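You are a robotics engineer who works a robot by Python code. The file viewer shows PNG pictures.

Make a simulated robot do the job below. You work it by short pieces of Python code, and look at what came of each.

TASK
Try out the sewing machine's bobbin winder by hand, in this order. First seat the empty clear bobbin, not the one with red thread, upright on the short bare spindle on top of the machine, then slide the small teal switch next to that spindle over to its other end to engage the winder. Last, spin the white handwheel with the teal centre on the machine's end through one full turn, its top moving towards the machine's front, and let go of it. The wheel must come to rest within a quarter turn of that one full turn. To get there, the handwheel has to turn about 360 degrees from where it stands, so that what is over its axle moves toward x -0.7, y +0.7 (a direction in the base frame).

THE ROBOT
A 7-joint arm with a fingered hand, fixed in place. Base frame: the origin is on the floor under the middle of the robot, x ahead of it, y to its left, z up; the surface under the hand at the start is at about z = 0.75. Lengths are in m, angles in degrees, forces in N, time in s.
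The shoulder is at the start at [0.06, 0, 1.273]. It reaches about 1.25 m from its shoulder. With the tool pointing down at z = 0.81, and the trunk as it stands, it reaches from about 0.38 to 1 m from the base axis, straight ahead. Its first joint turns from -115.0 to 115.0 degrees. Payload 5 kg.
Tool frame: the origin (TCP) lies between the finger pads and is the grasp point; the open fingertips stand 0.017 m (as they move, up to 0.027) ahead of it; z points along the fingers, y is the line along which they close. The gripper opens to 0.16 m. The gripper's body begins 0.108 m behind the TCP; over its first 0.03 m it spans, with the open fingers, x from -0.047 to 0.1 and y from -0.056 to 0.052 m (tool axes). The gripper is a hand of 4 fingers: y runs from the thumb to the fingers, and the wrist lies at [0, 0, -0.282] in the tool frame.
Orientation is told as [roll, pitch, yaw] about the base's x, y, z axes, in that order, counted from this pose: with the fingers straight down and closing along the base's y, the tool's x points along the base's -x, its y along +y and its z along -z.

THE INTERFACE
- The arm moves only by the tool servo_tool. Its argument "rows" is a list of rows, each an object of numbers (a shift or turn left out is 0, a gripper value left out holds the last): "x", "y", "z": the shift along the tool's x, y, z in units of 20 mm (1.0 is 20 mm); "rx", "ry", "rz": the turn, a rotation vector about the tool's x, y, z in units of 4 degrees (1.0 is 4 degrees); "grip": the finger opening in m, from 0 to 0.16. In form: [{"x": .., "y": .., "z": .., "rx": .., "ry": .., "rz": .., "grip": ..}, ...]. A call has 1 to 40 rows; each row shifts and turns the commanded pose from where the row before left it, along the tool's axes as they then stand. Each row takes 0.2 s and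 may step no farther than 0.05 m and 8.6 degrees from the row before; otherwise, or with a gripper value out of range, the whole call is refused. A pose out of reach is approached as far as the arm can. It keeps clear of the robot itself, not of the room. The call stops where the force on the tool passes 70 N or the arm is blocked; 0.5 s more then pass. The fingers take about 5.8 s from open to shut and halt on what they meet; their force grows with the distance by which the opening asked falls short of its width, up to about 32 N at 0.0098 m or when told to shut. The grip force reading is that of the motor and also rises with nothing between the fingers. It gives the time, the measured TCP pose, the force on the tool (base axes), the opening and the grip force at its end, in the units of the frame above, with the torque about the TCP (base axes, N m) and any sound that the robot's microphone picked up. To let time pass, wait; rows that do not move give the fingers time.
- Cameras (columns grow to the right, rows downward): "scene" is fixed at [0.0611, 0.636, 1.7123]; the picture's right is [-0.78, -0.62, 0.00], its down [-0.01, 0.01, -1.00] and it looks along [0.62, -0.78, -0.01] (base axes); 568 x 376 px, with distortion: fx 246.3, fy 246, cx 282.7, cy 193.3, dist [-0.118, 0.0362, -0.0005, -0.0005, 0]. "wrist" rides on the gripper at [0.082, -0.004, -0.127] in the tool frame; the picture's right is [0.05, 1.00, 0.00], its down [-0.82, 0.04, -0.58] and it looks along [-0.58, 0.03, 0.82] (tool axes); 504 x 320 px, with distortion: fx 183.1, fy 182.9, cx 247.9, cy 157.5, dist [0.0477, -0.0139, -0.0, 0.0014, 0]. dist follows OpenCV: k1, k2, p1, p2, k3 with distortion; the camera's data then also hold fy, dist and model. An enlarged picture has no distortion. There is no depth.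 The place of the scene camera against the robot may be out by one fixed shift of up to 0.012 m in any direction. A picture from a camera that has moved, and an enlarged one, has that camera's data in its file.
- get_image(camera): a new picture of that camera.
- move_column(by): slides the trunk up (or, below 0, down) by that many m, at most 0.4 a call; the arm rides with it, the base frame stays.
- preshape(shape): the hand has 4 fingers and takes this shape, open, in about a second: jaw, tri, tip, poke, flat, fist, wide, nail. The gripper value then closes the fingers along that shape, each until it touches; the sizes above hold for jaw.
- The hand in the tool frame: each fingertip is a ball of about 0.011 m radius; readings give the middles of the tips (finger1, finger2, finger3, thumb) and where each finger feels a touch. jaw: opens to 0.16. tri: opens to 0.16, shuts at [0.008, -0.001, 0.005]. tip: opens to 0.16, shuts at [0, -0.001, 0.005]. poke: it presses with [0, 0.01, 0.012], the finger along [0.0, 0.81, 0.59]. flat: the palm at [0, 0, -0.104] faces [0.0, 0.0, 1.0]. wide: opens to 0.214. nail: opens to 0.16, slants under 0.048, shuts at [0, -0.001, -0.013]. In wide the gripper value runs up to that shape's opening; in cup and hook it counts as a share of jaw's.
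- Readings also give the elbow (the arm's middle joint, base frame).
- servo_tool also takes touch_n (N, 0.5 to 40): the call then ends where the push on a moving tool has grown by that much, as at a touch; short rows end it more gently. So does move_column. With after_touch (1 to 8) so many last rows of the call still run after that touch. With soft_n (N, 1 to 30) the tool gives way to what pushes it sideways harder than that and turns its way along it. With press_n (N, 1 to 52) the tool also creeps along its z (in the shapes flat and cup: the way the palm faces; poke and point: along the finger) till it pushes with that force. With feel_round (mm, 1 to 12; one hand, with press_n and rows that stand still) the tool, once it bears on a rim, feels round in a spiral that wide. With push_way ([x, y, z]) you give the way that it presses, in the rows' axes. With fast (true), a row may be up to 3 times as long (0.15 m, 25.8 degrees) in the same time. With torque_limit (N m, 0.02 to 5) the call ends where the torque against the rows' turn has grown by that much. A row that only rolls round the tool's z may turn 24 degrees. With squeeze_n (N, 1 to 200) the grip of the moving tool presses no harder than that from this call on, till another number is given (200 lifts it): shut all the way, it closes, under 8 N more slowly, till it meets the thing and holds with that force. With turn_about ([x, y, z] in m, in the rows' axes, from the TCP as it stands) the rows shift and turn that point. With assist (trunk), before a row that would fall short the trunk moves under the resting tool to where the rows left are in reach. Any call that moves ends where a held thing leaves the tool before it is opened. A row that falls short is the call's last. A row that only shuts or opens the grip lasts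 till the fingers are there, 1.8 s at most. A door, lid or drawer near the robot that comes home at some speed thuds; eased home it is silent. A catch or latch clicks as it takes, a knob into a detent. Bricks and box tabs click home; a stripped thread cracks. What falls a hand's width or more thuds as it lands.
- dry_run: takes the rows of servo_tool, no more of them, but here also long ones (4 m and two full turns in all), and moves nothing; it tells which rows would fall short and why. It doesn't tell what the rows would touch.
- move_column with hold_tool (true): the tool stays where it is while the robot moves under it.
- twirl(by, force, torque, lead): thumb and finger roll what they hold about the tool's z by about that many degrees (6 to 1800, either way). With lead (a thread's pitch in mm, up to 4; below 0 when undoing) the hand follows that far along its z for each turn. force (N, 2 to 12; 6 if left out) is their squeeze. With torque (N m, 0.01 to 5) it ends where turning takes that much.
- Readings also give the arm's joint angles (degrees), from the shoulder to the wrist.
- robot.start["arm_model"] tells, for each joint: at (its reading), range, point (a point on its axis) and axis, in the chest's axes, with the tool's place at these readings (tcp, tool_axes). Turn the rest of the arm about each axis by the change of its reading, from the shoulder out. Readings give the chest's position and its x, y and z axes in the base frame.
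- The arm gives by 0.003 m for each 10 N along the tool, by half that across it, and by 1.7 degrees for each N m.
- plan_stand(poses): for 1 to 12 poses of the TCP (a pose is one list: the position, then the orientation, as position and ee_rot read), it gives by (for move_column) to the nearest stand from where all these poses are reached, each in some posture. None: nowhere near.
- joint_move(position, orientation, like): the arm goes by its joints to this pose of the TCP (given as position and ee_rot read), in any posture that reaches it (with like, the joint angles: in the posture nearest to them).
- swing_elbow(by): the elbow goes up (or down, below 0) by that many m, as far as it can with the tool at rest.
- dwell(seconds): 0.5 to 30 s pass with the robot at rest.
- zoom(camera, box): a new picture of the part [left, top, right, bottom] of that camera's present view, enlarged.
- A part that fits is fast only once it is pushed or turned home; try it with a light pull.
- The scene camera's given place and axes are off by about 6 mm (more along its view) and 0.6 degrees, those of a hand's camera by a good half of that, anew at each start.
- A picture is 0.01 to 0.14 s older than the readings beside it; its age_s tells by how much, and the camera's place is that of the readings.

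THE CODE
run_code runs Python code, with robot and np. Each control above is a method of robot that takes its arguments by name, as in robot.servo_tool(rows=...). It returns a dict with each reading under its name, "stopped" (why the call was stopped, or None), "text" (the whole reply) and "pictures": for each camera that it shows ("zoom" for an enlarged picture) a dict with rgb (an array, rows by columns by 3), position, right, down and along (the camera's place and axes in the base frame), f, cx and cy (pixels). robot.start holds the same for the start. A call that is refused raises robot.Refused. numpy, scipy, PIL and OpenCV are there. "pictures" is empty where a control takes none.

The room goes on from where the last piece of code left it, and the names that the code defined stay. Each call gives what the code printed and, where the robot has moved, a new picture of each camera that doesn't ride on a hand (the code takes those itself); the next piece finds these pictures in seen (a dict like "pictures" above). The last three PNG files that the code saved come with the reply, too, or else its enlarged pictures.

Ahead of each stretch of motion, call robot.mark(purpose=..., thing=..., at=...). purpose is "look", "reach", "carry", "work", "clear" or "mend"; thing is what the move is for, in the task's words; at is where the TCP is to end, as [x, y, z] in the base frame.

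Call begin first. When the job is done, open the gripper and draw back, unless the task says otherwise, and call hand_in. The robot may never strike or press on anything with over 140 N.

Request:
begin()

```text
The code runs in /workdir/runs/start0.
t: 0.0
position: [0.5687, -0.468, 1.4066]
ee_rot: [0.1, -0.1, 0.1]
contact_force: [-0.2, -0.1, -0.5]
wrist_torque: [-0.01, 0.0, -0.02]
finger_gap: 0.1599
gripper_force: 0.0
shape: jaw
fingertips: [[0.0297, 0.0898, 0.0074], [0.0, 0.0906, 0.007], [-0.0299, 0.0903, 0.0066], [0.0002, -0.0929, 0.0038]]
joint angles: [55.7, 23.1, 18.9, 76.8, -7.4, 81.3, -127.0]
elbow: [0.2032, -0.1862, 1.715]
trunk travel left (down, up): [-0.628, 0.362]
chest position: [-0.0006, -0.001, 1.2719]
chest axes: [[1.0, 0.0, -0.0001], [0.0, 1.0, 0.0001], [0.0001, -0.0001, 1.0]]
at 0 s; pictures: scene
```

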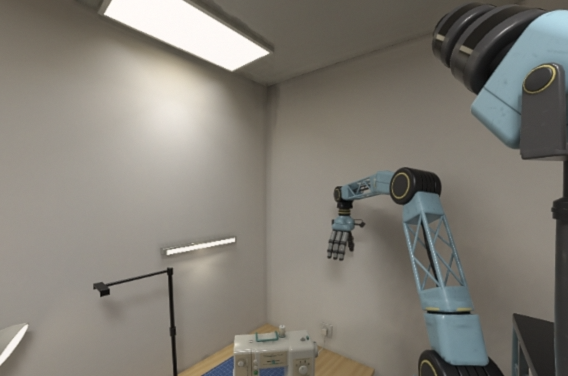

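```python
from PIL import Image
import json
print({k:(v if k not in('pictures',) else None) for k,v in robot.start.items()})
def save(p,name,scale=1):
    im=Image.fromarray(p['rgb'])
    if scale!=1: im=im.resize((int(im.width*scale),int(im.height*scale)),Image.LANCZOS)
    im.save(name)
def meta(p): return {k:v for k,v in p.items() if k!='rgb'}
w0=robot.get_image(camera='wrist')
print(w0['text'])
w0=w0['pictures']['wrist']; print(meta(w0))
save(w0,'w0.png',2)
z=robot.zoom(camera='scene',box=[215,300,335,376]); print(z['text'])
s0=z['pictures']['zoom']; print(meta(s0), s0['rgb'].shape)
save(s0,'s0.png')
```

```text
{'stopped': None, 'text': 't: 0.0\nposition: [0.5687, -0.468, 1.4066]\nee_rot: [0.1, -0.1, 0.1]\ncontact_force: [-0.2, -0.1, -0.5]\nwrist_torque: [-0.01, 0.0, -0.02]\nfinger_gap: 0.1599\ngripper_force: 0.0\nshape: jaw\nfingertips: [[0.0297, 0.0898, 0.0074], [0.0, 0.0906, 0.007], [-0.0299, 0.0903, 0.0066], [0.0002, -0.0929, 0.0038]]\njoint angles: [55.7, 23.1, 18.9, 76.8, -7.4, 81.3, -127.0]\nelbow: [0.2032, -0.1862, 1.715]\ntrunk travel left (down, up): [-0.628, 0.362]\nchest position: [-0.0006, -0.001, 1.2719]\nchest axes: [[1.0, 0.0, -0.0001], [0.0, 1.0, 0.0001], [0.0001, -0.0001, 1.0]]', 't': 0.0, 'position': [0.5687, -0.468, 1.4066], 'ee_rot': [0.1, -0.1, 0.1], 'contact_force': [-0.2, -0.1, -0.5], 'wrist_torque': [-0.01, 0.0, -0.02], 'finger_gap': 0.1599, 'gripper_force': 0.0, 'shape': 'jaw', 'fingertips': [[0.0297, 0.0898, 0.0074], [0.0, 0.0906, 0.007], [-0.0299, 0.0903, 0.0066], [0.0002, -0.0929, 0.0038]], 'joint angles': [55.7, 23.1, 18.9, 76.8, -7.4, 81.3, -127.0], 'elbow': [0.2032, -0.1862, 1.715], 'trunk travel left (down, up)': [-0.628, 0.362], 'chest position': [-0.0006, -0.001, 1.2719], 'chest axes': [[1.0, 0.0, -0.0001], [0.0, 1.0, 0.0001], [0.0001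, -0.0001, 1.0]], 'pictures': None, 'arm_model': {'at': [55.69, 23.13, 18.94, 76.81, -7.45, 81.27, -127.04], 'range': [[-112.0, 112.0], [-18.0, 155.0], [-147.0, 147.0], [2.0, 147.0], [-164.0, 164.0], [-115.0, 115.0], [-172.0, 172.0]], 'point': [[0.0599, 0.0001, -0.0999], [0.0599, 0.0001, 0.0001], [0.0931, -0.0484, 0.1378], [0.2032, -0.1849, 0.4431], [0.3214, -0.2811, 0.4631], [0.5686, -0.4677, 0.4155], [0.5685, -0.4677, 0.3455]], 'axis': [[0.0001, -0.0001, -1.0], [0.826, 0.5637, 0.0], [0.2214, -0.3244, 0.9197], [0.613, 0.7797, 0.1274], [0.7889, -0.5955, -0.1518], [0.6024, 0.7982, -0.0007], [-0.0004, -0.0005, -1.0]], 'slides': [False, False, False, False, False, False, False], 'tcp': [0.5685, -0.4678, 0.1338], 'tool_axes': [[-1.0, 0.0, 0.0004], [0.0, 1.0, -0.0005], [-0.0004, -0.0005, -1.0]]}}
taken
{'position': array([ 0.486 , -0.4715,  1.5346]), 'right': array([-5.100e-02,  9.987e-01,  1.000e-04]), 'down': array([0.8165, 0.0416, 0.5759]), 'along': array([ 0.5751,  0.0296, -0.8176]), 'f': 183.1, 'cx': 247.9, 'cy': 157.5, 'fy': 182.9, 'dist': array([ 0.0477, -0.0139, -0.    ,  0.0014,  0.    ]), 'model': 'radial', 'age_s': 0.051}
4.34 times; it has an f, cx and cy of its own
{'position': array([0.0611, 0.636 , 1.7123]), 'right': array([-0.782 , -0.6233,  0.    ]), 'down': array([-0.0084,  0.0105, -0.9999]), 'along': array([ 0.6233, -0.7819, -0.0134]), 'f': 1068.1, 'cx': 319.6, 'cy': -474.0, 'age_s': 0.097} (377, 568, 3)
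at 0 s; pictures: w0.png, s0.png
```

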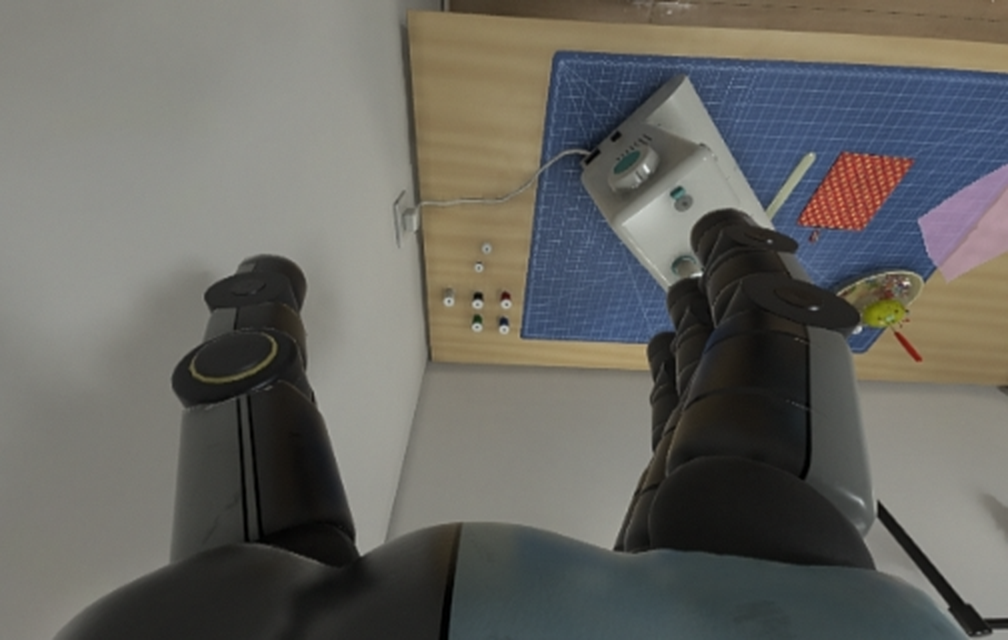

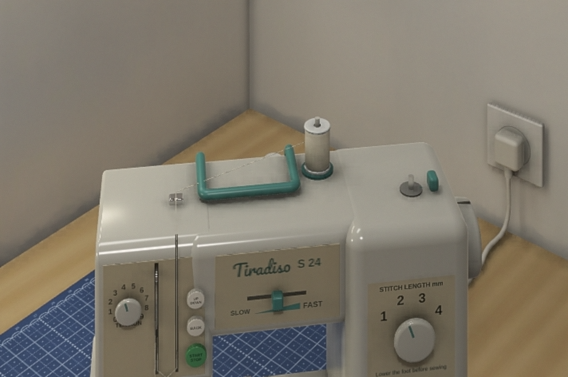

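```python
def zoom(cam,box,name=None,scale=2):
    z=robot.zoom(camera=cam,box=box)
    p=z['pictures']['zoom']
    if name: save(p,name,scale)
    return p
wa=zoom('wrist',[280,30,400,150],'a.png')
wb=zoom('wrist',[370,70,504,190],'b.png')
wc=zoom('wrist',[200,100,290,180],'c.png')
for p in (wa,wb,wc): print(meta(p),p['rgb'].shape)
```

```text
{'position': array([ 0.486 , -0.4715,  1.5346]), 'right': array([-5.100e-02,  9.987e-01,  1.000e-04]), 'down': array([0.8165, 0.0416, 0.5759]), 'along': array([ 0.5751,  0.0296, -0.8176]), 'f': 496.0, 'cx': 9.2, 'cy': 338.6, 'age_s': 0.051} (319, 504, 3)
{'position': array([ 0.486 , -0.4715,  1.5346]), 'right': array([-5.100e-02,  9.987e-01,  1.000e-04]), 'down': array([0.8165, 0.0416, 0.5759]), 'along': array([ 0.5751,  0.0296, -0.8176]), 'f': 498.3, 'cx': -183.2, 'cy': 232.1, 'age_s': 0.051} (319, 504, 3)
{'position': array([ 0.486 , -0.4715,  1.5346]), 'right': array([-5.100e-02,  9.987e-01,  1.000e-04]), 'down': array([0.8165, 0.0416, 0.5759]), 'along': array([ 0.5751,  0.0296, -0.8176]), 'f': 731.8, 'cx': 263.5, 'cy': 228.9, 'age_s': 0.051} (319, 504, 3)
at 0 s; pictures: a.png, b.png, c.png
```

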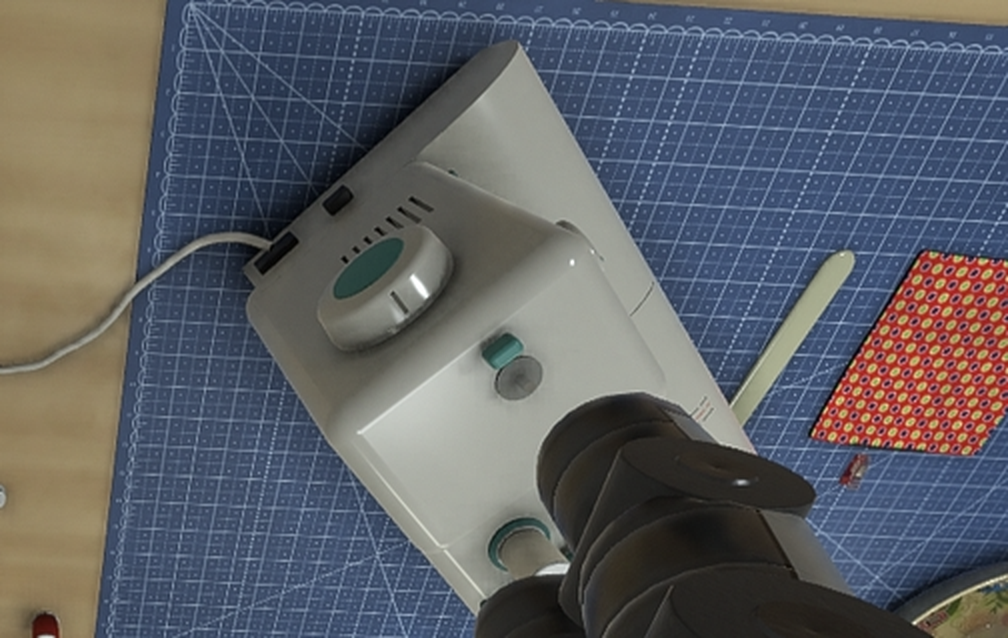

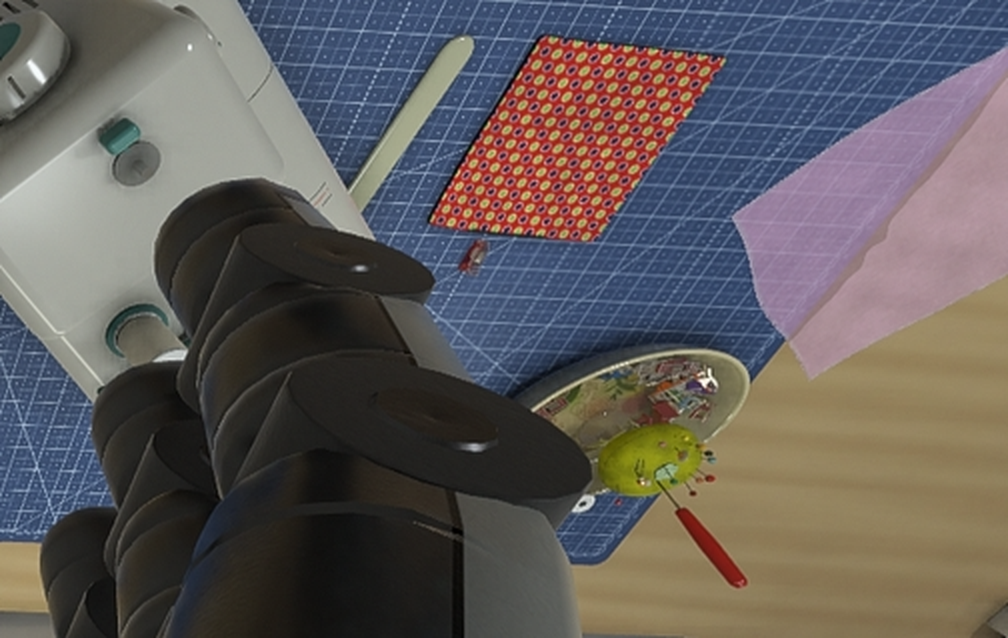

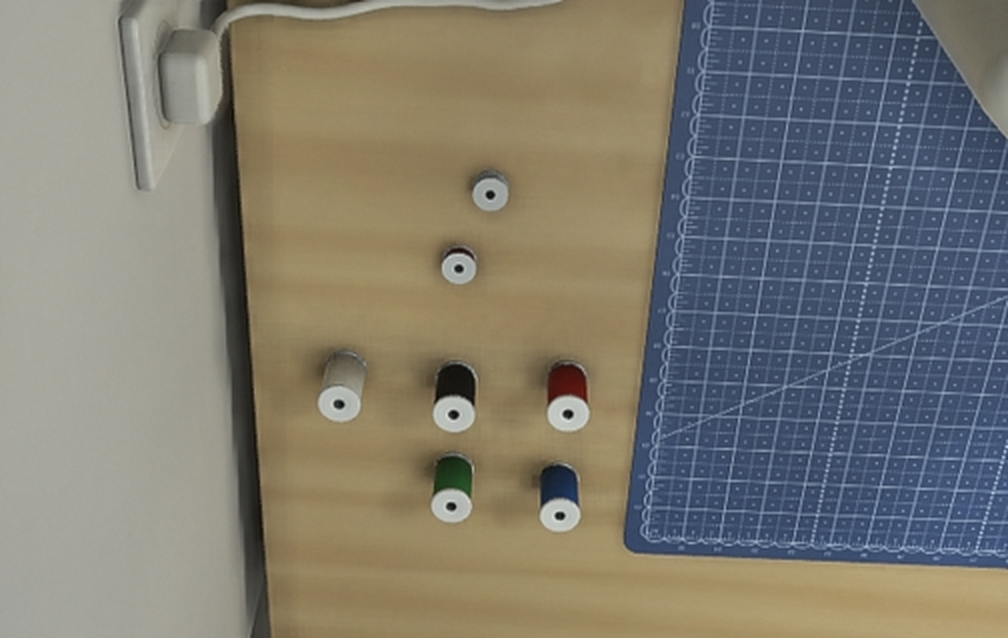

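```python
wd=zoom('wrist',[226,118,256,138],'a.png')
we=zoom('wrist',[325,88,355,108],'b.png')
s1=zoom('scene',[285,325,323,350],'c.png')
for p in (wd,we,s1): print(meta(p),p['rgb'].shape)
```

```text
{'position': array([ 0.486 , -0.4715,  1.5346]), 'right': array([-5.100e-02,  9.987e-01,  1.000e-04]), 'down': array([0.8165, 0.0416, 0.5759]), 'along': array([ 0.5751,  0.0296, -0.8176]), 'f': 2924.4, 'cx': 362.3, 'cy': 630.2, 'age_s': 0.051} (319, 504, 3)
{'position': array([ 0.486 , -0.4715,  1.5346]), 'right': array([-5.100e-02,  9.987e-01,  1.000e-04]), 'down': array([0.8165, 0.0416, 0.5759]), 'along': array([ 0.5751,  0.0296, -0.8176]), 'f': 2924.4, 'cx': -1193.1, 'cy': 1095.3, 'age_s': 0.051} (319, 504, 3)
{'position': array([0.0611, 0.636 , 1.7123]), 'right': array([-0.782 , -0.6233,  0.    ]), 'down': array([-0.0084,  0.0105, -0.9999]), 'along': array([ 0.6233, -0.7819, -0.0134]), 'f': 3248.5, 'cx': -12.3, 'cy': -1800.1, 'age_s': 0.097} (377, 568, 3)
at 0 s; pictures: a.png, b.png, c.png
```

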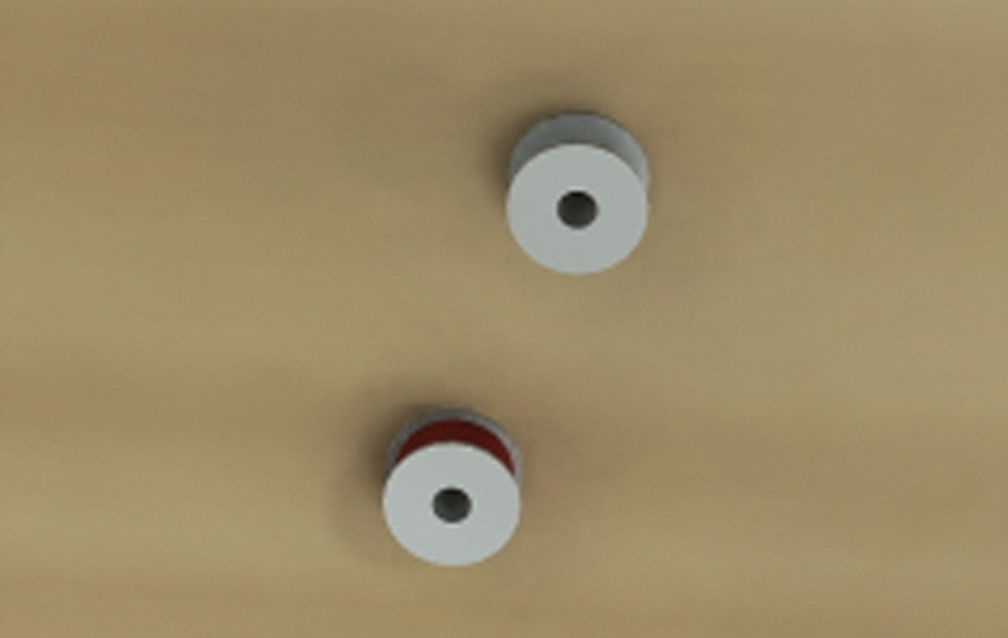

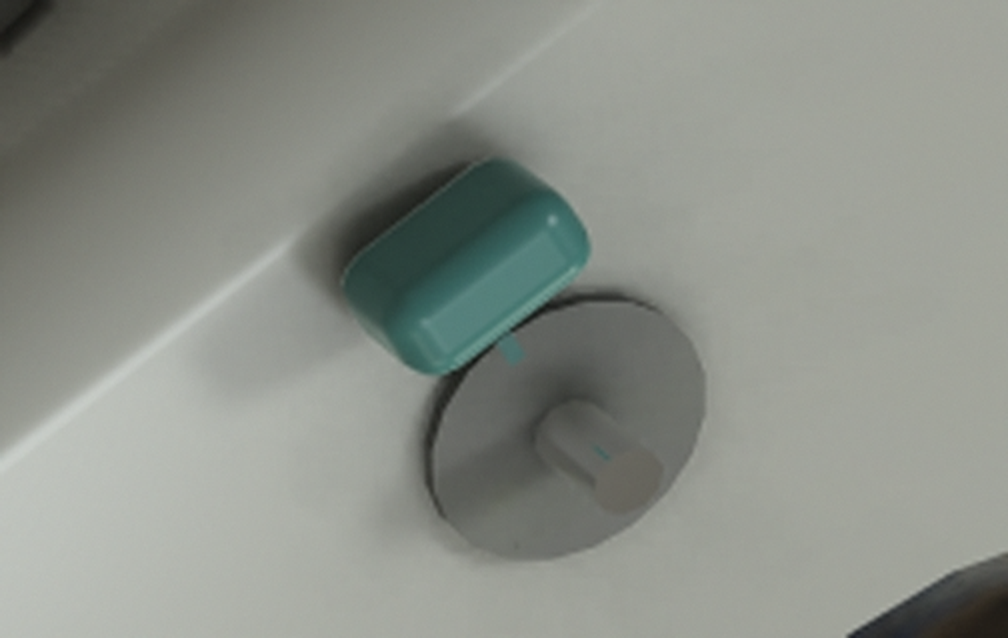

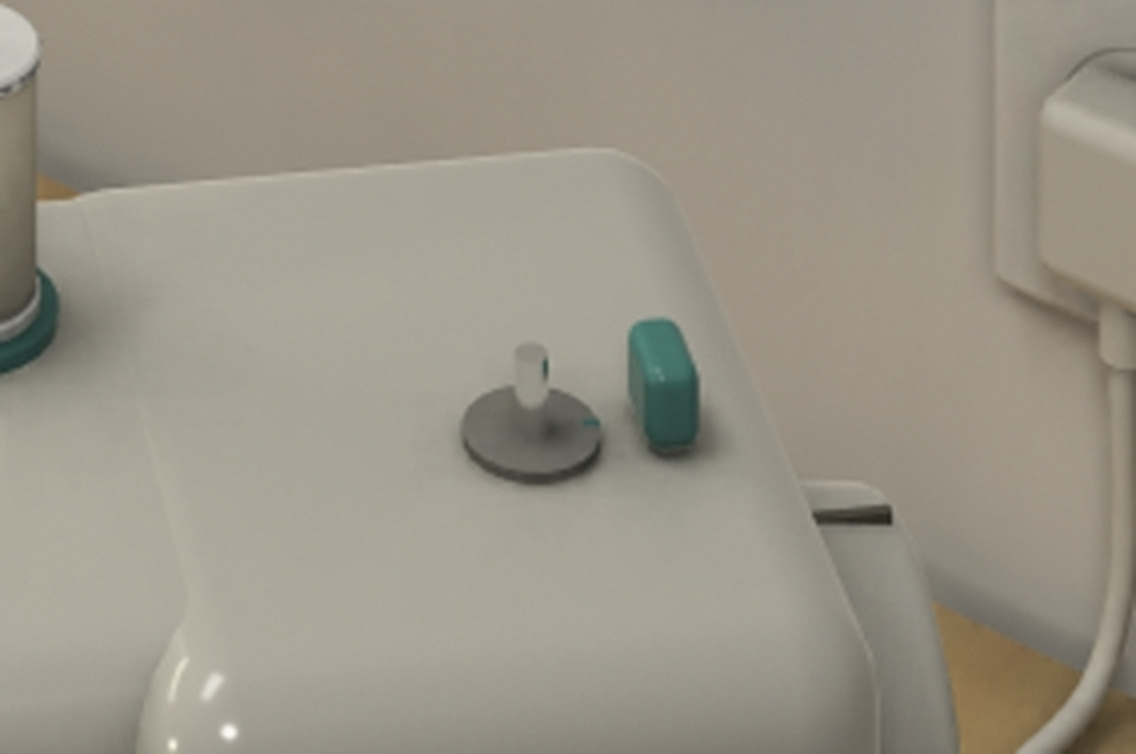

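```python
import cv2
from scipy.spatial.transform import Rotation as Rot
np.set_printoptions(precision=4,suppress=True)
def ray(p,u,v,sc=1):
    if sc!=1: u=(u+0.5)/sc-0.5; v=(v+0.5)/sc-0.5
    fy=p.get('fy',p['f'])
    if 'dist' in p and p['dist'] is not None:
        K=np.array([[p['f'],0,p['cx']],[0,fy,p['cy']],[0,0,1]])
        x,y=cv2.undistortPoints(np.array([[[u,v]]],float),K,np.array(p['dist'],float))[0,0]
    else:
        x=(u-p['cx'])/p['f']; y=(v-p['cy'])/fy
    d=np.array(p['along'])+x*np.array(p['right'])+y*np.array(p['down'])
    return np.array(p['position'],float), d/np.linalg.norm(d)
def onz(r,z):
    o,d=r; return o+d*(z-o[2])/d[2]
def onplane(r,p0,n):
    o,d=r; return o+d*((p0-o)@n)/(d@n)
def tri(*rs):
    A=np.zeros((3,3));b=np.zeros(3)
    for o,d in rs:
        M=np.eye(3)-np.outer(d,d);A+=M;b+=M@o
    x=np.linalg.solve(A,b)
    return x,[float(np.linalg.norm(np.cross(x-o,d))) for o,d in rs]
def proj(p,X,sc=1):
    X=np.atleast_2d(X)-np.array(p['position'])
    c=np.stack([X@p['right'],X@p['down'],X@p['along']],1)
    fy=p.get('fy',p['f'])
    K=np.array([[p['f'],0,p['cx']],[0,fy,p['cy']],[0,0,1]])
    d=np.array(p['dist'],float) if p.get('dist') is not None else np.zeros(5)
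    uv=cv2.projectPoints(c,np.zeros(3),np.zeros(3),K,d)[0][:,0]
    return (uv+0.5)*sc-0.5
print('spindle top',tri(ray(we,628,478,2),ray(s1,531,352,2)))
print('disc',tri(ray(we,567,430,2),ray(s1,532,430,2)))
print('switch top',tri(ray(we,490,290,2),ray(s1,664,346,2)))
print('wheel mark outer',tri(ray(wa,393,293,2),ray(s1,890,515,2)))
for z in (0.75,0.762):
  print('bobbin',onz(ray(wd,577,209,2),z), onz(ray(wd,507,209,2),z),onz(ray(wd,648,209,2),z))
  print('red',onz(ray(wd,452,505,2),z))
print('wall/table', [onz(ray(w0,u,v,2),0.75) for u,v in [(408,12),(430,360),(1000,42),(1000,382)]])
print('spools',[onz(ray(wc,u,v,2),0.79) for u,v in [(339,404),(454,414),(568,414)]])
```

```text
spindle top (array([ 0.6316, -0.2209,  1.0697]), [0.00038023748906379934, 0.00038023748906409186])
disc (array([ 0.6315, -0.2208,  1.0574]), [0.0006073200202766424, 0.0006073200202766472])
switch top (array([ 0.6172, -0.2368,  1.0688]), [0.0007938362675901176, 0.0007938362675900038])
wheel mark outer (array([ 0.602 , -0.281 ,  1.0252]), [0.001062055141260035, 0.0010620551412597462])
bobbin [ 0.8519 -0.4742  0.75  ] [ 0.8524 -0.4844  0.75  ] [ 0.8513 -0.4639  0.75  ]
red [ 0.9011 -0.4912  0.75  ]
bobbin [ 0.8463 -0.4742  0.762 ] [ 0.8468 -0.4842  0.762 ] [ 0.8457 -0.464   0.762 ]
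red [ 0.8948 -0.4909  0.762 ]
wall/table [array([ 0.4414, -0.618 ,  0.75  ]), array([ 1.2032, -0.6246,  0.75  ]), array([0.4358, 0.3676, 0.75  ]), array([1.1972, 1.0048, 0.75  ])]
spools [array([ 0.9754, -0.5608,  0.79  ]), array([ 0.9791, -0.491 ,  0.79  ]), array([ 0.9755, -0.4216,  0.79  ])]
at 0 s; pictures: none, as the robot has not moved
```

```python
ZT=1.055
for n,(u,v) in dict(rear_corner=(340,430),rear_corner_in=(360,432),front_corner=(575,255),rear_far=(478,610),edge1=(400,405),edge2=(540,298)).items():
    print(n,onz(ray(wa,u,v,2),ZT))
a=onz(ray(we,0,465,2),ZT);b=onz(ray(we,600,0,2),ZT);print(a,b,(b-a)/np.linalg.norm(b-a))
a=onz(ray(wa,245,270,2),0.76);b=onz(ray(wa,490,45,2),0.76);print(a,b,(b-a)/np.linalg.norm(b-a))
a=onz(ray(wa,520,45,2),0.83);b=onz(ray(wa,755,450,2),0.83);print(a,b,(b-a)/np.linalg.norm(b-a))
a=onz(ray(s1,110,190,2),ZT);b=onz(ray(s1,580,148,2),ZT);print(a,b,(b-a)/np.linalg.norm(b-a))
R0=np.array([[-1,0,0],[0,1,0],[0,0,-1.]])
def Rof(rpy): return Rot.from_euler('xyz',rpy,degrees=True).as_matrix()@R0
def rpyof(R): return Rot.from_matrix(R@R0.T).as_euler('xyz',degrees=True)
def mkrow(p0,Ra,p1,Rb,grip=None):
    d=Ra.T@(np.array(p1)-np.array(p0))/0.02
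    r=Rot.from_matrix(Ra.T@Rb).as_rotvec(degrees=True)/4
    row=dict(x=float(d[0]),y=float(d[1]),z=float(d[2]),rx=float(r[0]),ry=float(r[1]),rz=float(r[2]))
    if grip is not None: row['grip']=float(grip)
    return row
P=np.array(robot.start['position']);Rc=Rof(robot.start['ee_rot'])
r=robot.dry_run(rows=[mkrow(P,Rc,[0.846,-0.474,1.0],Rof([0,0,0])),mkrow([0.846,-0.474,1.0],Rof([0,0,0]),[0.846,-0.474,0.752],Rof([0,0,0]))])
print(r)
print(robot.plan_stand(poses=[[0.846,-0.474,0.752,0,0,0],[0.632,-0.221,1.07,0,0,45]]))
wf=zoom('wrist',[298,65,338,100],'a.png')
s2=zoom('scene',[315,190,375,270],'b.png')
```

```text
rear_corner [ 0.663  -0.3006  1.055 ]
rear_corner_in [ 0.6635 -0.2903  1.055 ]
front_corner [ 0.5756 -0.2135  1.055 ]
rear_far [ 0.7635 -0.1978  1.055 ]
edge1 [ 0.6487 -0.274   1.055 ]
edge2 [ 0.5949 -0.2228  1.055 ]
[ 0.6382 -0.2652  1.055 ] [ 0.5989 -0.2284  1.055 ] [-0.7292  0.6843  0.    ]
[ 0.6534 -0.2951  0.76  ] [ 0.5057 -0.1594  0.76  ] [-0.7367  0.6762  0.    ]
[ 0.503  -0.1697  0.83  ] [0.7455 0.0932 0.83  ] [0.6782 0.7349 0.    ]
[ 0.7246 -0.2328  1.055 ] [ 0.6689 -0.2926  1.055 ] [-0.6814 -0.7319  0.    ]
{'stopped': None, 'text': 'every row is in reach\nfingertips at the last pose, as now bent (base frame): [[0.815, -0.386, 0.744], [0.845, -0.386, 0.744], [0.875, -0.386, 0.744], [0.844, -0.568, 0.747]]', 'every row is in reach': '', 'fingertips at the last pose, as now bent (base frame)': [[0.815, -0.386, 0.744], [0.845, -0.386, 0.744], [0.875, -0.386, 0.744], [0.844, -0.568, 0.747]], 'pictures': {}}
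{'stopped': None, 'text': 'by: None', 'by': None, 'pictures': {}}
at 0 s; pictures: scene, a.png, b.png
```

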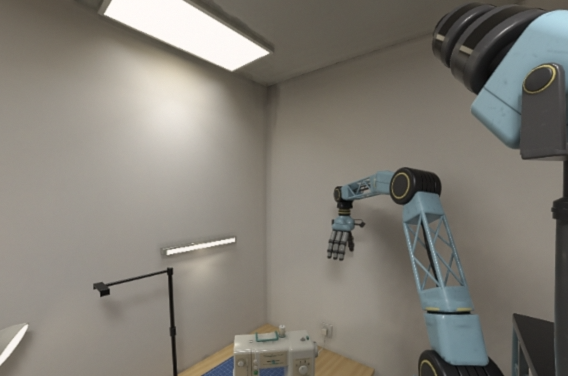

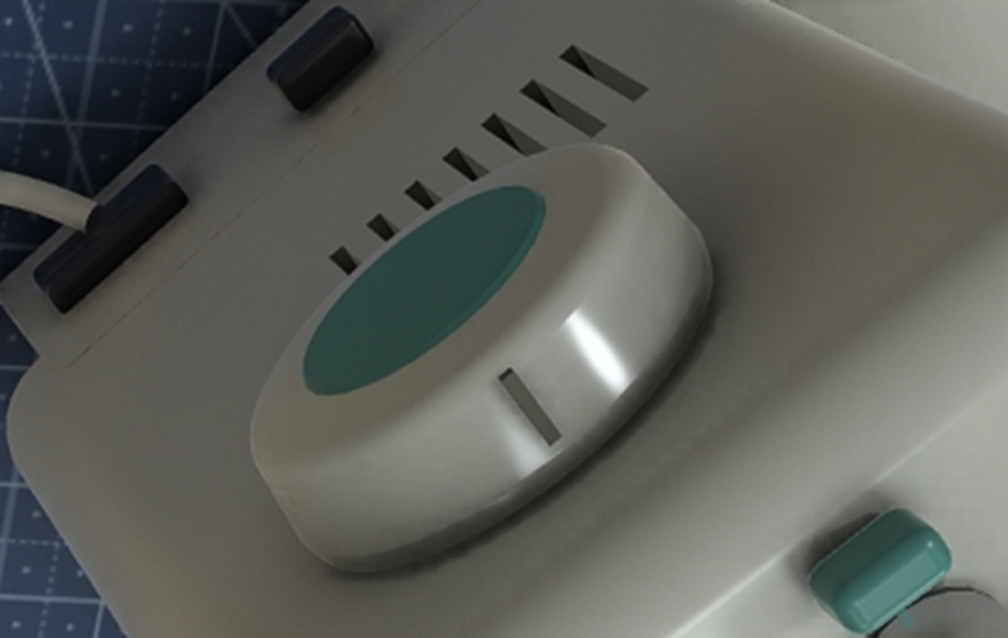

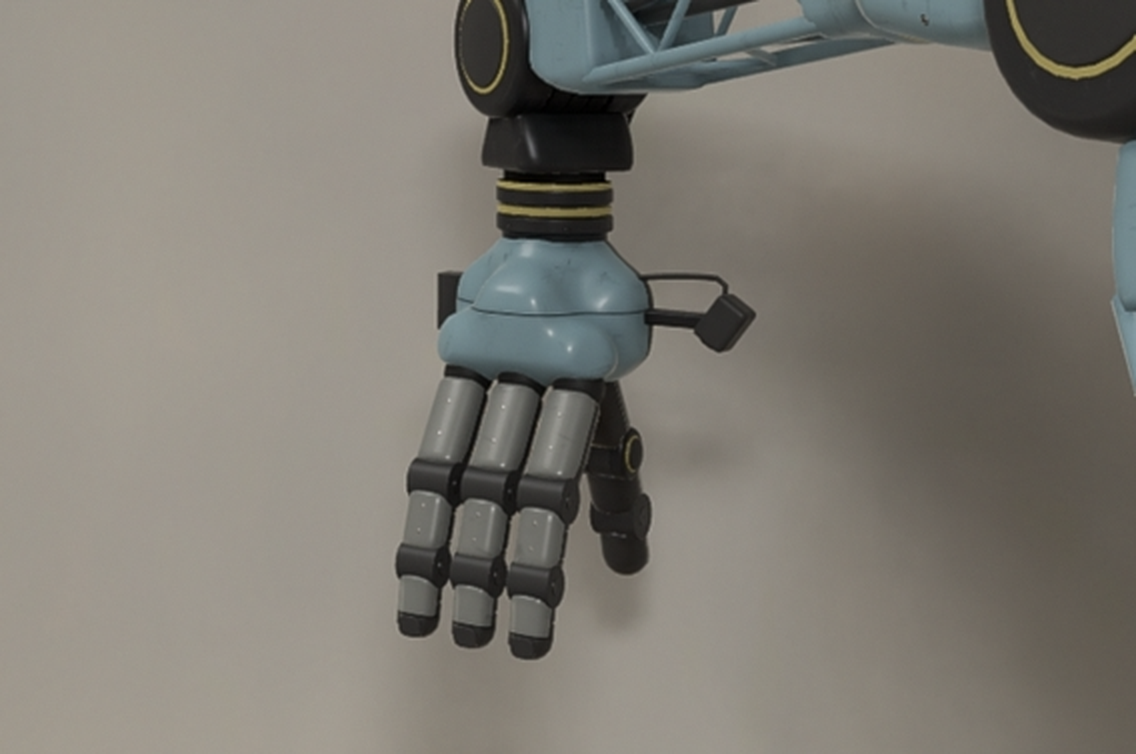

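```python
AM=robot.start['arm_model']
q_at=np.array(AM['at']);PT=np.array(AM['point']);AX=np.array(AM['axis']);AX=AX/np.linalg.norm(AX,axis=1)[:,None]
RNG=np.array(AM['range'])
chest=np.array(robot.start['chest position'])
def fk(q,ch=None):
    ch=chest if ch is None else np.array(ch)
    R=np.eye(3);t=np.zeros(3);pts=[];axs=[]
    for i in range(7):
        pts.append(R@PT[i]+t+ch);axs.append(R@AX[i])
        Ri=Rot.from_rotvec(AX[i]*np.radians(q[i]-q_at[i])).as_matrix()
        t=R@(PT[i]-Ri@PT[i])+t;R=R@Ri
    return R@np.array(AM['tcp'])+t+ch, R@np.array(AM['tool_axes']).T, np.array(pts),np.array(axs)
def ik(p,R,q,ch=None,n=60):
    q=np.array(q,float)
    for _ in range(n):
        pp,RR,pts,axs=fk(q,ch)
        e=np.r_[p-pp,Rot.from_matrix(R@RR.T).as_rotvec()*0.3]
        if np.linalg.norm(e)<1e-5:break
        J=np.vstack([np.cross(axs,pp-pts).T,axs.T*0.3])
        dq=J.T@np.linalg.solve(J@J.T+1e-5*np.eye(6),e)
        q+=np.degrees(dq)*min(1,0.2/np.abs(dq).max())
    return q,np.linalg.norm(e)
from scipy.spatial.transform import Slerp
from math import comb
def bez(C,s):
    C=np.array(C,float);n=len(C)-1
    return sum(comb(n,i)*((1-s)**(n-i)*s**i)[:,None]*C[i] for i in range(n+1))
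def ease(n,a=0.25):
    t=(np.arange(n)+0.5)/n
    v=np.minimum(1,np.minimum(t,1-t)/a); v=np.sin(v*np.pi/2)
    return np.cumsum(v)/v.sum()
def path(C,Ra,Rb,n,r0=0,r1=1,rv=None):
    ss=np.linspace(0,1,400);B=bez(C,ss);L=np.r_[0,np.cumsum(np.linalg.norm(np.diff(B,axis=0),axis=1))]
    e=ease(n)
    ps=bez(C,np.interp(e*L[-1],L,ss)) if L[-1]>1e-9 else bez(C,e)
    if rv is None: rv=Rot.from_matrix(Rb@Ra.T).as_rotvec()
    k=np.clip((e-r0)/(r1-r0),0,1)
    return [(p,Rot.from_rotvec(rv*kk).as_matrix()@Ra) for p,kk in zip(ps,k)]
def torows(p,R,poses,grip=None):
    rows=[]
    for i,(p1,R1) in enumerate(poses):
        g=grip[i] if isinstance(grip,(list,np.ndarray)) else grip
        rows.append(mkrow(p,R,p1,R1,g));p,R=p1,R1
    return rows
def maxstep(rows):
    return max(np.linalg.norm([r.get(k,0) for k in 'xyz'])*0.02 for r in rows), max(np.linalg.norm([r.get(k,0) for k in ('rx','ry','rz')])*4 for r in rows)
U=np.array([0.680,0.733,0]);U/=np.linalg.norm(U);F=np.array([-U[1],U[0],0]);Z=np.array([0,0,1.])
q=q_at.copy()
ps=path([P,[0.80,-0.474,1.25],[0.846,-0.474,1.0],[0.846,-0.474,0.767]],Rc,Rof([0,0,-20]),26)
corner=np.array([0.665,-0.30,1.055])
def segd(a,b,x):
    t=np.clip((x-a)@(b-a)/((b-a)@(b-a)),0,1);return np.linalg.norm(a+t*(b-a)-x)
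for p,R in ps[::3]+ps[-1:]:
    q,e=ik(p,R,q);_,_,pts,_=fk(q)
    print(p,q.round(0),round(e,4),'forearm-corner',round(segd(pts[4],pts[5],corner),3))
for p,R in path([ps[-1][0],[0.846,-0.474,1.2],[0.632,-0.221,1.2],[0.632,-0.221,1.075]],ps[-1][1],Rof([0,0,-120]),20): q,e=ik(p,R,q)
print(q,e)
Rw=np.stack([Z,np.cross(U,Z),U],1)
for p,R in path([p,[0.602,-0.281,0.987]],R,Rw,20): q,e=ik(p,R,q)
print(q,e,fk(q)[2])
```

```text
[ 0.5721 -0.4681  1.4043] [  55.   23.   19.   76.   -7.   81. -127.] 0.0 forearm-corner 0.66
[ 0.6177 -0.4693  1.3698] [  52.   28.   19.   73.   -9.   80. -122.] 0.0 forearm-corner 0.622
[ 0.6872 -0.4709  1.3013] [  47.   37.   18.   68.  -11.   77. -116.] 0.0 forearm-corner 0.556
[ 0.7465 -0.4723  1.2177] [  43.   45.   17.   63.  -12.   73. -110.] 0.0 forearm-corner 0.483
[ 0.7905 -0.4732  1.1251] [  40.   54.   15.   58.  -13.   69. -106.] 0.0 forearm-corner 0.408
[ 0.8201 -0.4737  1.0269] [  38.   63.   14.   53.  -14.   65. -103.] 0.0 forearm-corner 0.333
[ 0.8374 -0.4739  0.9257] [  36.   72.   13.   48.  -14.   62. -100.] 0.0 forearm-corner 0.257
[ 0.8449 -0.474   0.8283] [ 35.  81.  12.  40. -14.  60. -98.] 0.0 forearm-corner 0.185
[ 0.846  -0.474   0.7711] [ 34.  88.  12.  34. -13.  59. -97.] 0.0 forearm-corner 0.141
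[ 0.846 -0.474  0.767] [ 34.  88.  12.  33. -13.  59. -97.] 0.0 forearm-corner 0.138
[ 15.3324  30.023   -7.1256 110.4275   5.5637  39.8827   4.2123] 7.948090258050341e-09
[ 82.0935  74.5866  34.0351 103.2662  54.4386  64.7759 -67.9651] 5.318441087475952e-09 [[ 0.0593 -0.0009  1.172 ]
 [ 0.0593 -0.0009  1.272 ]
 [ 0.0792 -0.1438  1.3118]
 [ 0.1508 -0.4836  1.3702]
 [ 0.2416 -0.5131  1.2498]
 [ 0.4104 -0.4875  0.987 ]
 [ 0.458  -0.4362  0.9871]]
at 0 s; pictures: none, as the robot has not moved
```

```python
def upd(r,show=True):
    global P,Rc,last
    last=r
    P=np.array(r['position']);Rc=Rof(r['ee_rot'])
    if show: print(r['text'])
    return r
robot.mark(purpose='reach',thing='empty clear bobbin',at=[0.846,-0.474,0.768])
upd(robot.preshape(shape='tip'))
ps=path([P,[0.80,-0.474,1.25],[0.846,-0.474,1.0],[0.846,-0.474,0.83]],Rc,Rof([0,0,-20]),22)
rows=torows(P,Rc,ps,0.04);print(maxstep(rows))
upd(robot.servo_tool(rows=rows))
w1=robot.get_image(camera='wrist')['pictures']['wrist'];save(w1,'a.png',2)
print(meta(w1))
```

```text
t: 0.9
position: [0.5687, -0.468, 1.4066]
ee_rot: [0.1, -0.1, 0.1]
contact_force: [-0.7, -0.2, -0.5]
wrist_torque: [-0.01, 0.03, 0.01]
finger_gap: 0.1599
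gripper_force: 0.0
shape: tip
fingertips: [[0.03, 0.1178, -0.009], [0.0, 0.0906, 0.007], [-0.0303, 0.118, -0.0095], [0.0, -0.0926, 0.0039]]
joint angles: [55.7, 23.1, 18.9, 76.8, -7.4, 81.3, -127.0]
elbow: [0.2032, -0.1862, 1.715]
trunk travel left (down, up): [-0.628, 0.362]
chest position: [-0.0006, -0.001, 1.2719]
chest axes: [[1.0, 0.0, -0.0001], [0.0, 1.0, 0.0001], [0.0001, -0.0001, 1.0]]
(np.float64(0.03701766946166535), np.float64(1.1150464835176386))
t: 5.8
position: [0.8447, -0.4764, 0.8287]
ee_rot: [-0.1, -0.1, -20.1]
contact_force: [0.3, 0.4, -0.5]
wrist_torque: [0.02, 0.02, 0.02]
finger_gap: 0.0387
gripper_force: 0.1
shape: tip
fingertips: [[0.0301, 0.1244, -0.0147], [0.0, 0.0298, 0.0068], [-0.0301, 0.1252, -0.0147], [-0.0001, -0.0332, 0.0038]]
joint angles: [34.8, 81.0, 10.8, 40.2, -12.5, 59.3, -96.6]
elbow: [0.4751, -0.279, 1.3086]
joints allow a turn about the tool's z of: [290.0, -80.0]
trunk travel left (down, up): [-0.628, 0.362]
chest position: [-0.0005, -0.0011, 1.2719]
chest axes: [[1.0, 0.0, -0.0001], [0.0, 1.0, 0.0002], [0.0001, -0.0002, 1.0]]
{'position': array([ 0.7657, -0.4517,  0.9561]), 'right': array([ 0.295 ,  0.9555, -0.0018]), 'down': array([ 0.7791, -0.2396,  0.5792]), 'along': array([ 0.553 , -0.1723, -0.8151]), 'f': 183.1, 'cx': 247.9, 'cy': 157.5, 'fy': 182.9, 'dist': array([ 0.0477, -0.0139, -0.    ,  0.0014,  0.    ]), 'model': 'radial', 'age_s': 0.034}
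at 6 s; pictures: scene, a.png
```

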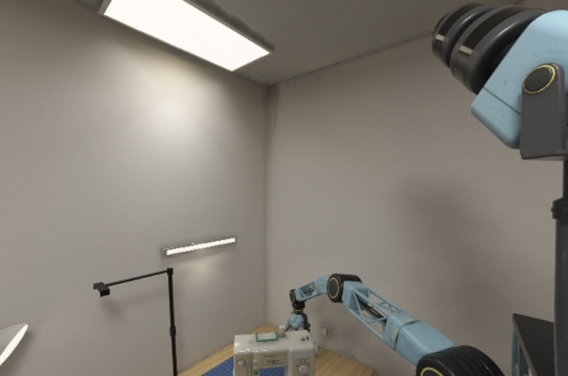

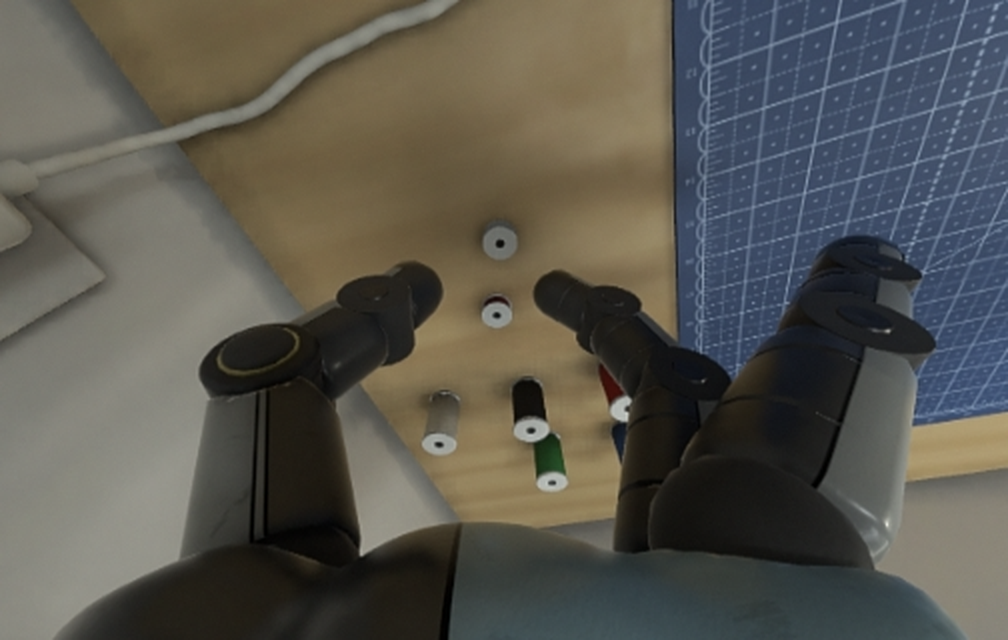

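```python
w1a=zoom('wrist',[228,106,272,134],'a.png')
w1b=zoom('wrist',[180,110,310,175],'b.png')
w1c=zoom('wrist',[228,142,272,170],'c.png')
print(meta(w1a),meta(w1b))
```

```text
{'position': array([ 0.7657, -0.4517,  0.9561]), 'right': array([ 0.295 ,  0.9555, -0.0018]), 'down': array([ 0.7791, -0.2396,  0.5792]), 'along': array([ 0.553 , -0.1723, -0.8151]), 'f': 2094.9, 'cx': 228.1, 'cy': 587.6, 'age_s': 0.034} {'position': array([ 0.7657, -0.4517,  0.9561]), 'right': array([ 0.295 ,  0.9555, -0.0018]), 'down': array([ 0.7791, -0.2396,  0.5792]), 'along': array([ 0.553 , -0.1723, -0.8151]), 'f': 714.0, 'cx': 263.5, 'cy': 217.6, 'age_s': 0.034}
at 6 s; pictures: a.png, b.png, c.png
```

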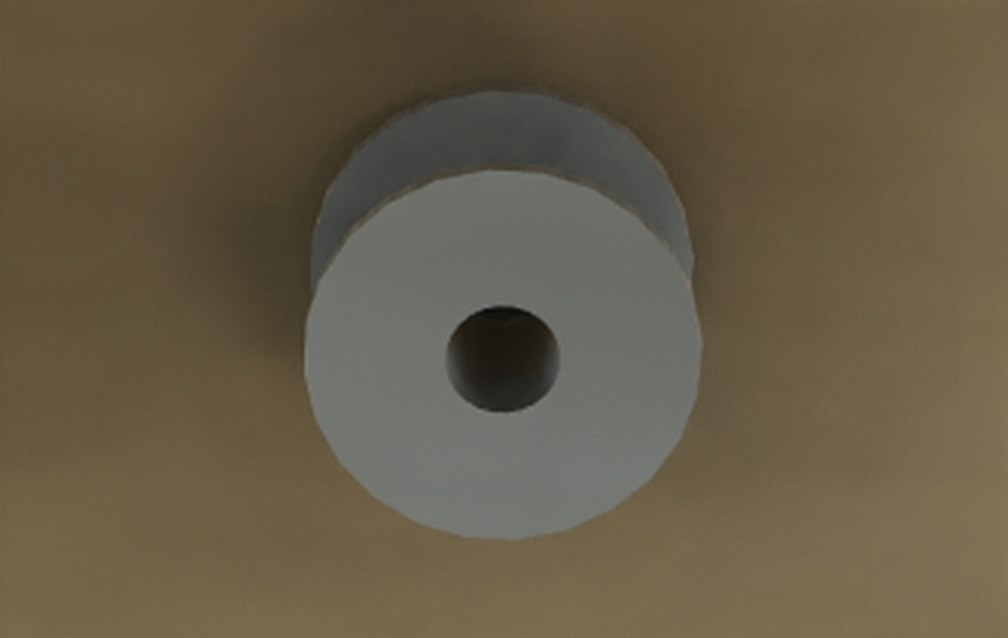

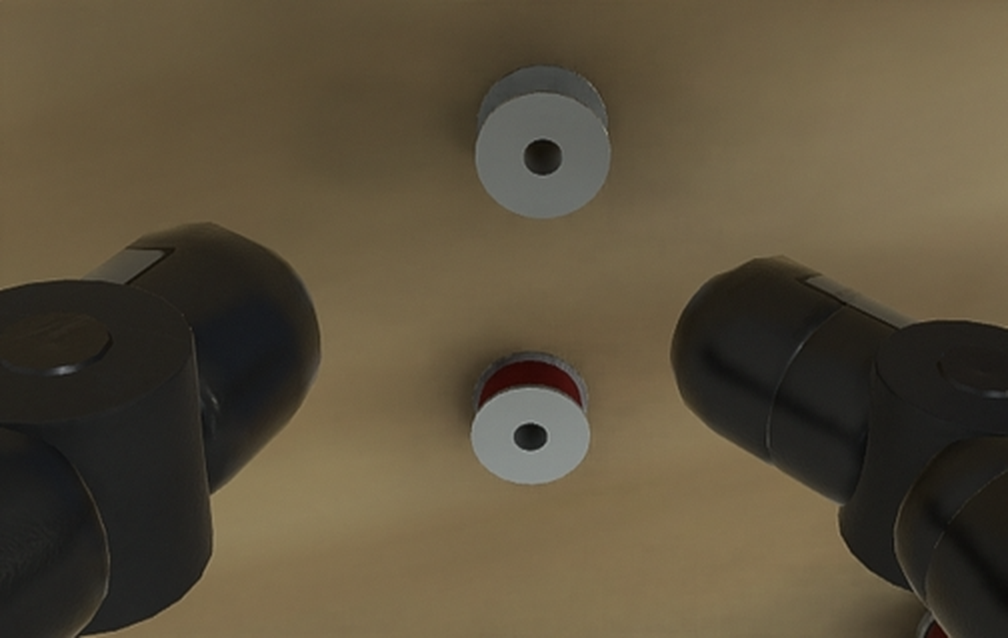

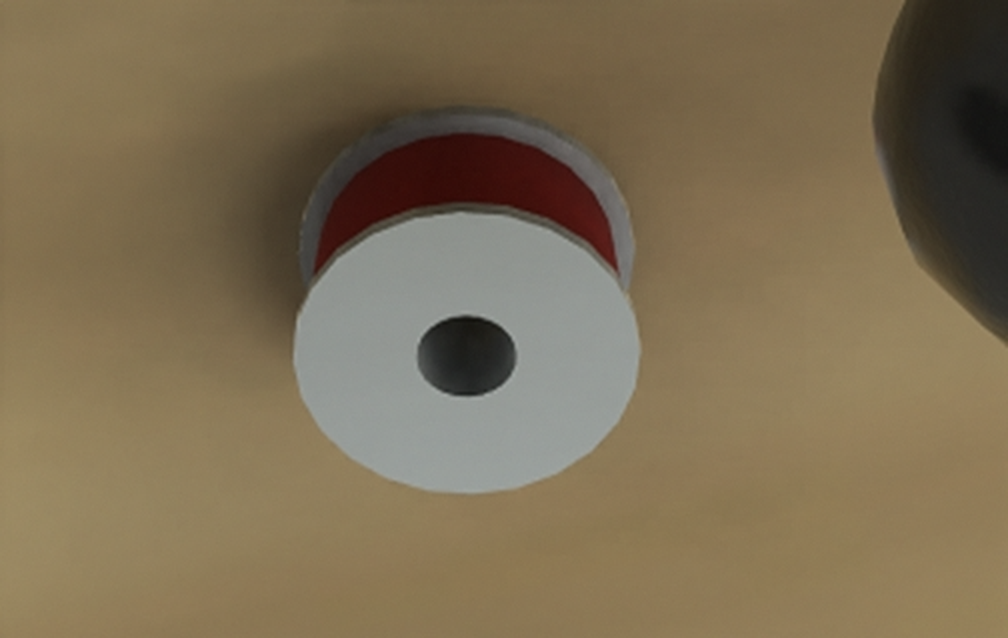

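```python
print('bobbin top',tri(ray(wd,577,209,2),ray(w1a,502.5,358,2)))
print('red top',tri(ray(wd,452,505,2),ray(w1c,466.5,355.5,2)))
for z in (0.757,0.7617,0.766):
    a=onz(ray(w1a,305,355,2),z);b=onz(ray(w1a,702,350,2),z);c=onz(ray(w1a,502.5,358,2),z)
    a0=onz(ray(wd,507,209,2),z);b0=onz(ray(wd,648,209,2),z)
    print(z,c,np.linalg.norm(a-b),np.linalg.norm(a0-b0),'hole',np.linalg.norm(onz(ray(w1a,446,358,2),z)-onz(ray(w1a,560,358,2),z)))
def sphere_outline(p,c,r,n=60):
    o=np.array(p['position']);d=c-o;D=np.linalg.norm(d);d/=D
    a=np.cross(d,[0.3,0.5,0.8]);a/=np.linalg.norm(a);b=np.cross(d,a)
    th=np.linspace(0,2*np.pi,n)
    return c-d*r*r/D+r*np.sqrt(1-(r/D)**2)*(np.cos(th)[:,None]*a+np.sin(th)[:,None]*b)
def circle(c,nrm,r,n=60):
    nrm=np.array(nrm,float);nrm/=np.linalg.norm(nrm)
    a=np.cross(nrm,[0.3,0.5,0.8]);a/=np.linalg.norm(a);b=np.cross(nrm,a);th=np.linspace(0,2*np.pi,n)
    return np.array(c)+r*(np.cos(th)[:,None]*a+np.sin(th)[:,None]*b)
def overlay(p,curves,name,sc=2,gamma=1):
    im=np.array(Image.fromarray(p['rgb']).resize((p['rgb'].shape[1]*sc,p['rgb'].shape[0]*sc),Image.LANCZOS))
    im=(255*(im/255.)**gamma).astype(np.uint8)
    for c in curves:
        for u,v in proj(p,c,sc):
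            if abs(u)<1e4 and abs(v)<1e4: cv2.circle(im,(int(round(u)),int(round(v))),1,(255,0,0),-1)
    Image.fromarray(im).save(name)
ft=np.array(last['fingertips'])
P1,R1=P.copy(),Rc.copy()
overlay(w1b,[sphere_outline(w1b,P+Rc@ft[1],0.011),sphere_outline(w1b,P+Rc@ft[3],0.013)],'a.png',gamma=0.6)
print(Rc.T@(w1b['position']-P),Rc.T@w1b['along'])
```

```text
bobbin top (array([ 0.8459, -0.4746,  0.7673]), [0.0019287905954640287, 0.0019287905954642921])
red top (array([ 0.8894, -0.4902,  0.7733]), [0.0006592577504402041, 0.0006592577504401657])
0.757 [ 0.8524 -0.4764  0.757 ] 0.020309119642009 0.02035001284041563 hole 0.005836517064956301
0.7617 [ 0.8504 -0.4758  0.7617] 0.019829697932730036 0.020227012505603412 hole 0.005698738912242585
0.766 [ 0.8485 -0.4753  0.766 ] 0.01939107807104925 0.020114480284392264 hole 0.005572686559759885
[ 0.0825 -0.0042 -0.1275] [-0.5771  0.0297  0.8161]
at 6 s; pictures: a.png
```

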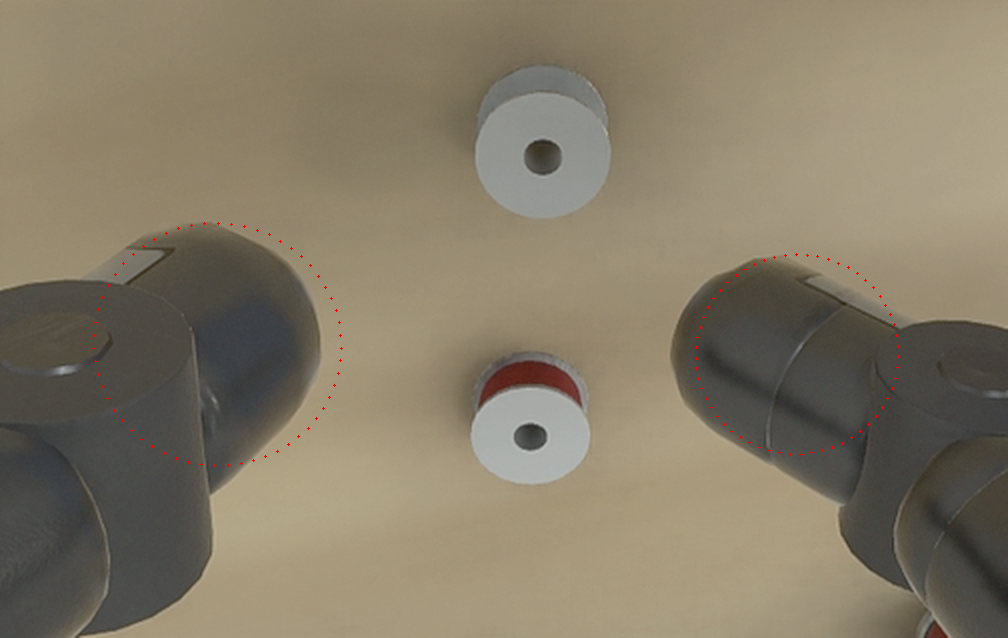

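```python
from scipy.ndimage import map_coordinates,gaussian_filter
from scipy.optimize import least_squares
def edges(p,uv,half=6,sig=0.8,sign=0):
    # uv: closed/open curve in native px ; returns refined points + strength
    g=gaussian_filter(p['rgb'].astype(float),(sig,sig,0))
    t=np.gradient(uv,axis=0);n=np.stack([t[:,1],-t[:,0]],1);n/=np.linalg.norm(n,axis=1)[:,None]
    c=uv.mean(0)
    if ((uv-c)*n).sum()<0:n=-n
    s=np.arange(-half,half+.01,0.1);out=[];st=[]
    for a,b in zip(uv,n):
        xy=a+s[:,None]*b
        pr=np.stack([map_coordinates(g[...,k],[xy[:,1],xy[:,0]],order=3,mode='nearest',prefilter=False) for k in range(3)],1)
        d=np.gradient(pr,0.1,axis=0)
        m=np.linalg.norm(d,axis=1) if sign==0 else sign*d.sum(1)/1.73
        i=m.argmax();out.append(xy[i]);st.append(m[i])
    return np.array(out),np.array(st)
def ell(c,a,b,t0=0,t1=360,n=48):
    th=np.radians(np.linspace(t0,t1,n));return np.array(c)+np.stack([a*np.cos(th),b*np.sin(th)],1)
def show(p,pts,name,sc=2,gamma=1):
    im=np.array(Image.fromarray(p['rgb']).resize((p['rgb'].shape[1]*sc,p['rgb'].shape[0]*sc),Image.LANCZOS))
    im=(255*(im/255.)**gamma).astype(np.uint8)
    for u,v in np.vstack(pts): cv2.circle(im,(int(round((u+.5)*sc-.5)),int(round((v+.5)*sc-.5))),1,(255,0,0),-1)
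    Image.fromarray(im).save(name)
e0,_=edges(wd,ell((288.3,104),35,32.5),3); print(cv2.fitEllipse(e0.astype(np.float32)))
e1,_=edges(w1a,ell((251.5,177),99,92.5),3); print(cv2.fitEllipse(e1.astype(np.float32)))
r0,_=edges(wd,ell((225.8,251.8),34,31),3); print(cv2.fitEllipse(r0.astype(np.float32)))
r1,_=edges(w1c,ell((233,176),86.5,70.5),3); print(cv2.fitEllipse(r1.astype(np.float32)))
ef,_=edges(w1b,ell((386,178),50,50,115,270,30),5)
et,_=edges(w1b,ell((98,172),61,60,-90,45,30),5)
show(w1b,[ef,et],'a.png',gamma=.6);show(wd,[e0,r0],'b.png')
w1d=zoom('wrist',[205,180,325,255],'c.png')
```

```text
((288.23614501953125, 104.10567474365234), (64.4351577758789, 70.9063491821289), 94.1029052734375)
((250.93429565429688, 176.82005310058594), (184.16802978515625, 199.36471557617188), 87.78004455566406)
((225.35877990722656, 251.66134643554688), (61.24109649658203, 68.45648193359375), 96.47786712646484)
((232.99168395996094, 175.9019012451172), (140.41839599609375, 173.82212829589844), 89.45936584472656)
at 6 s; pictures: a.png, b.png, c.png
```

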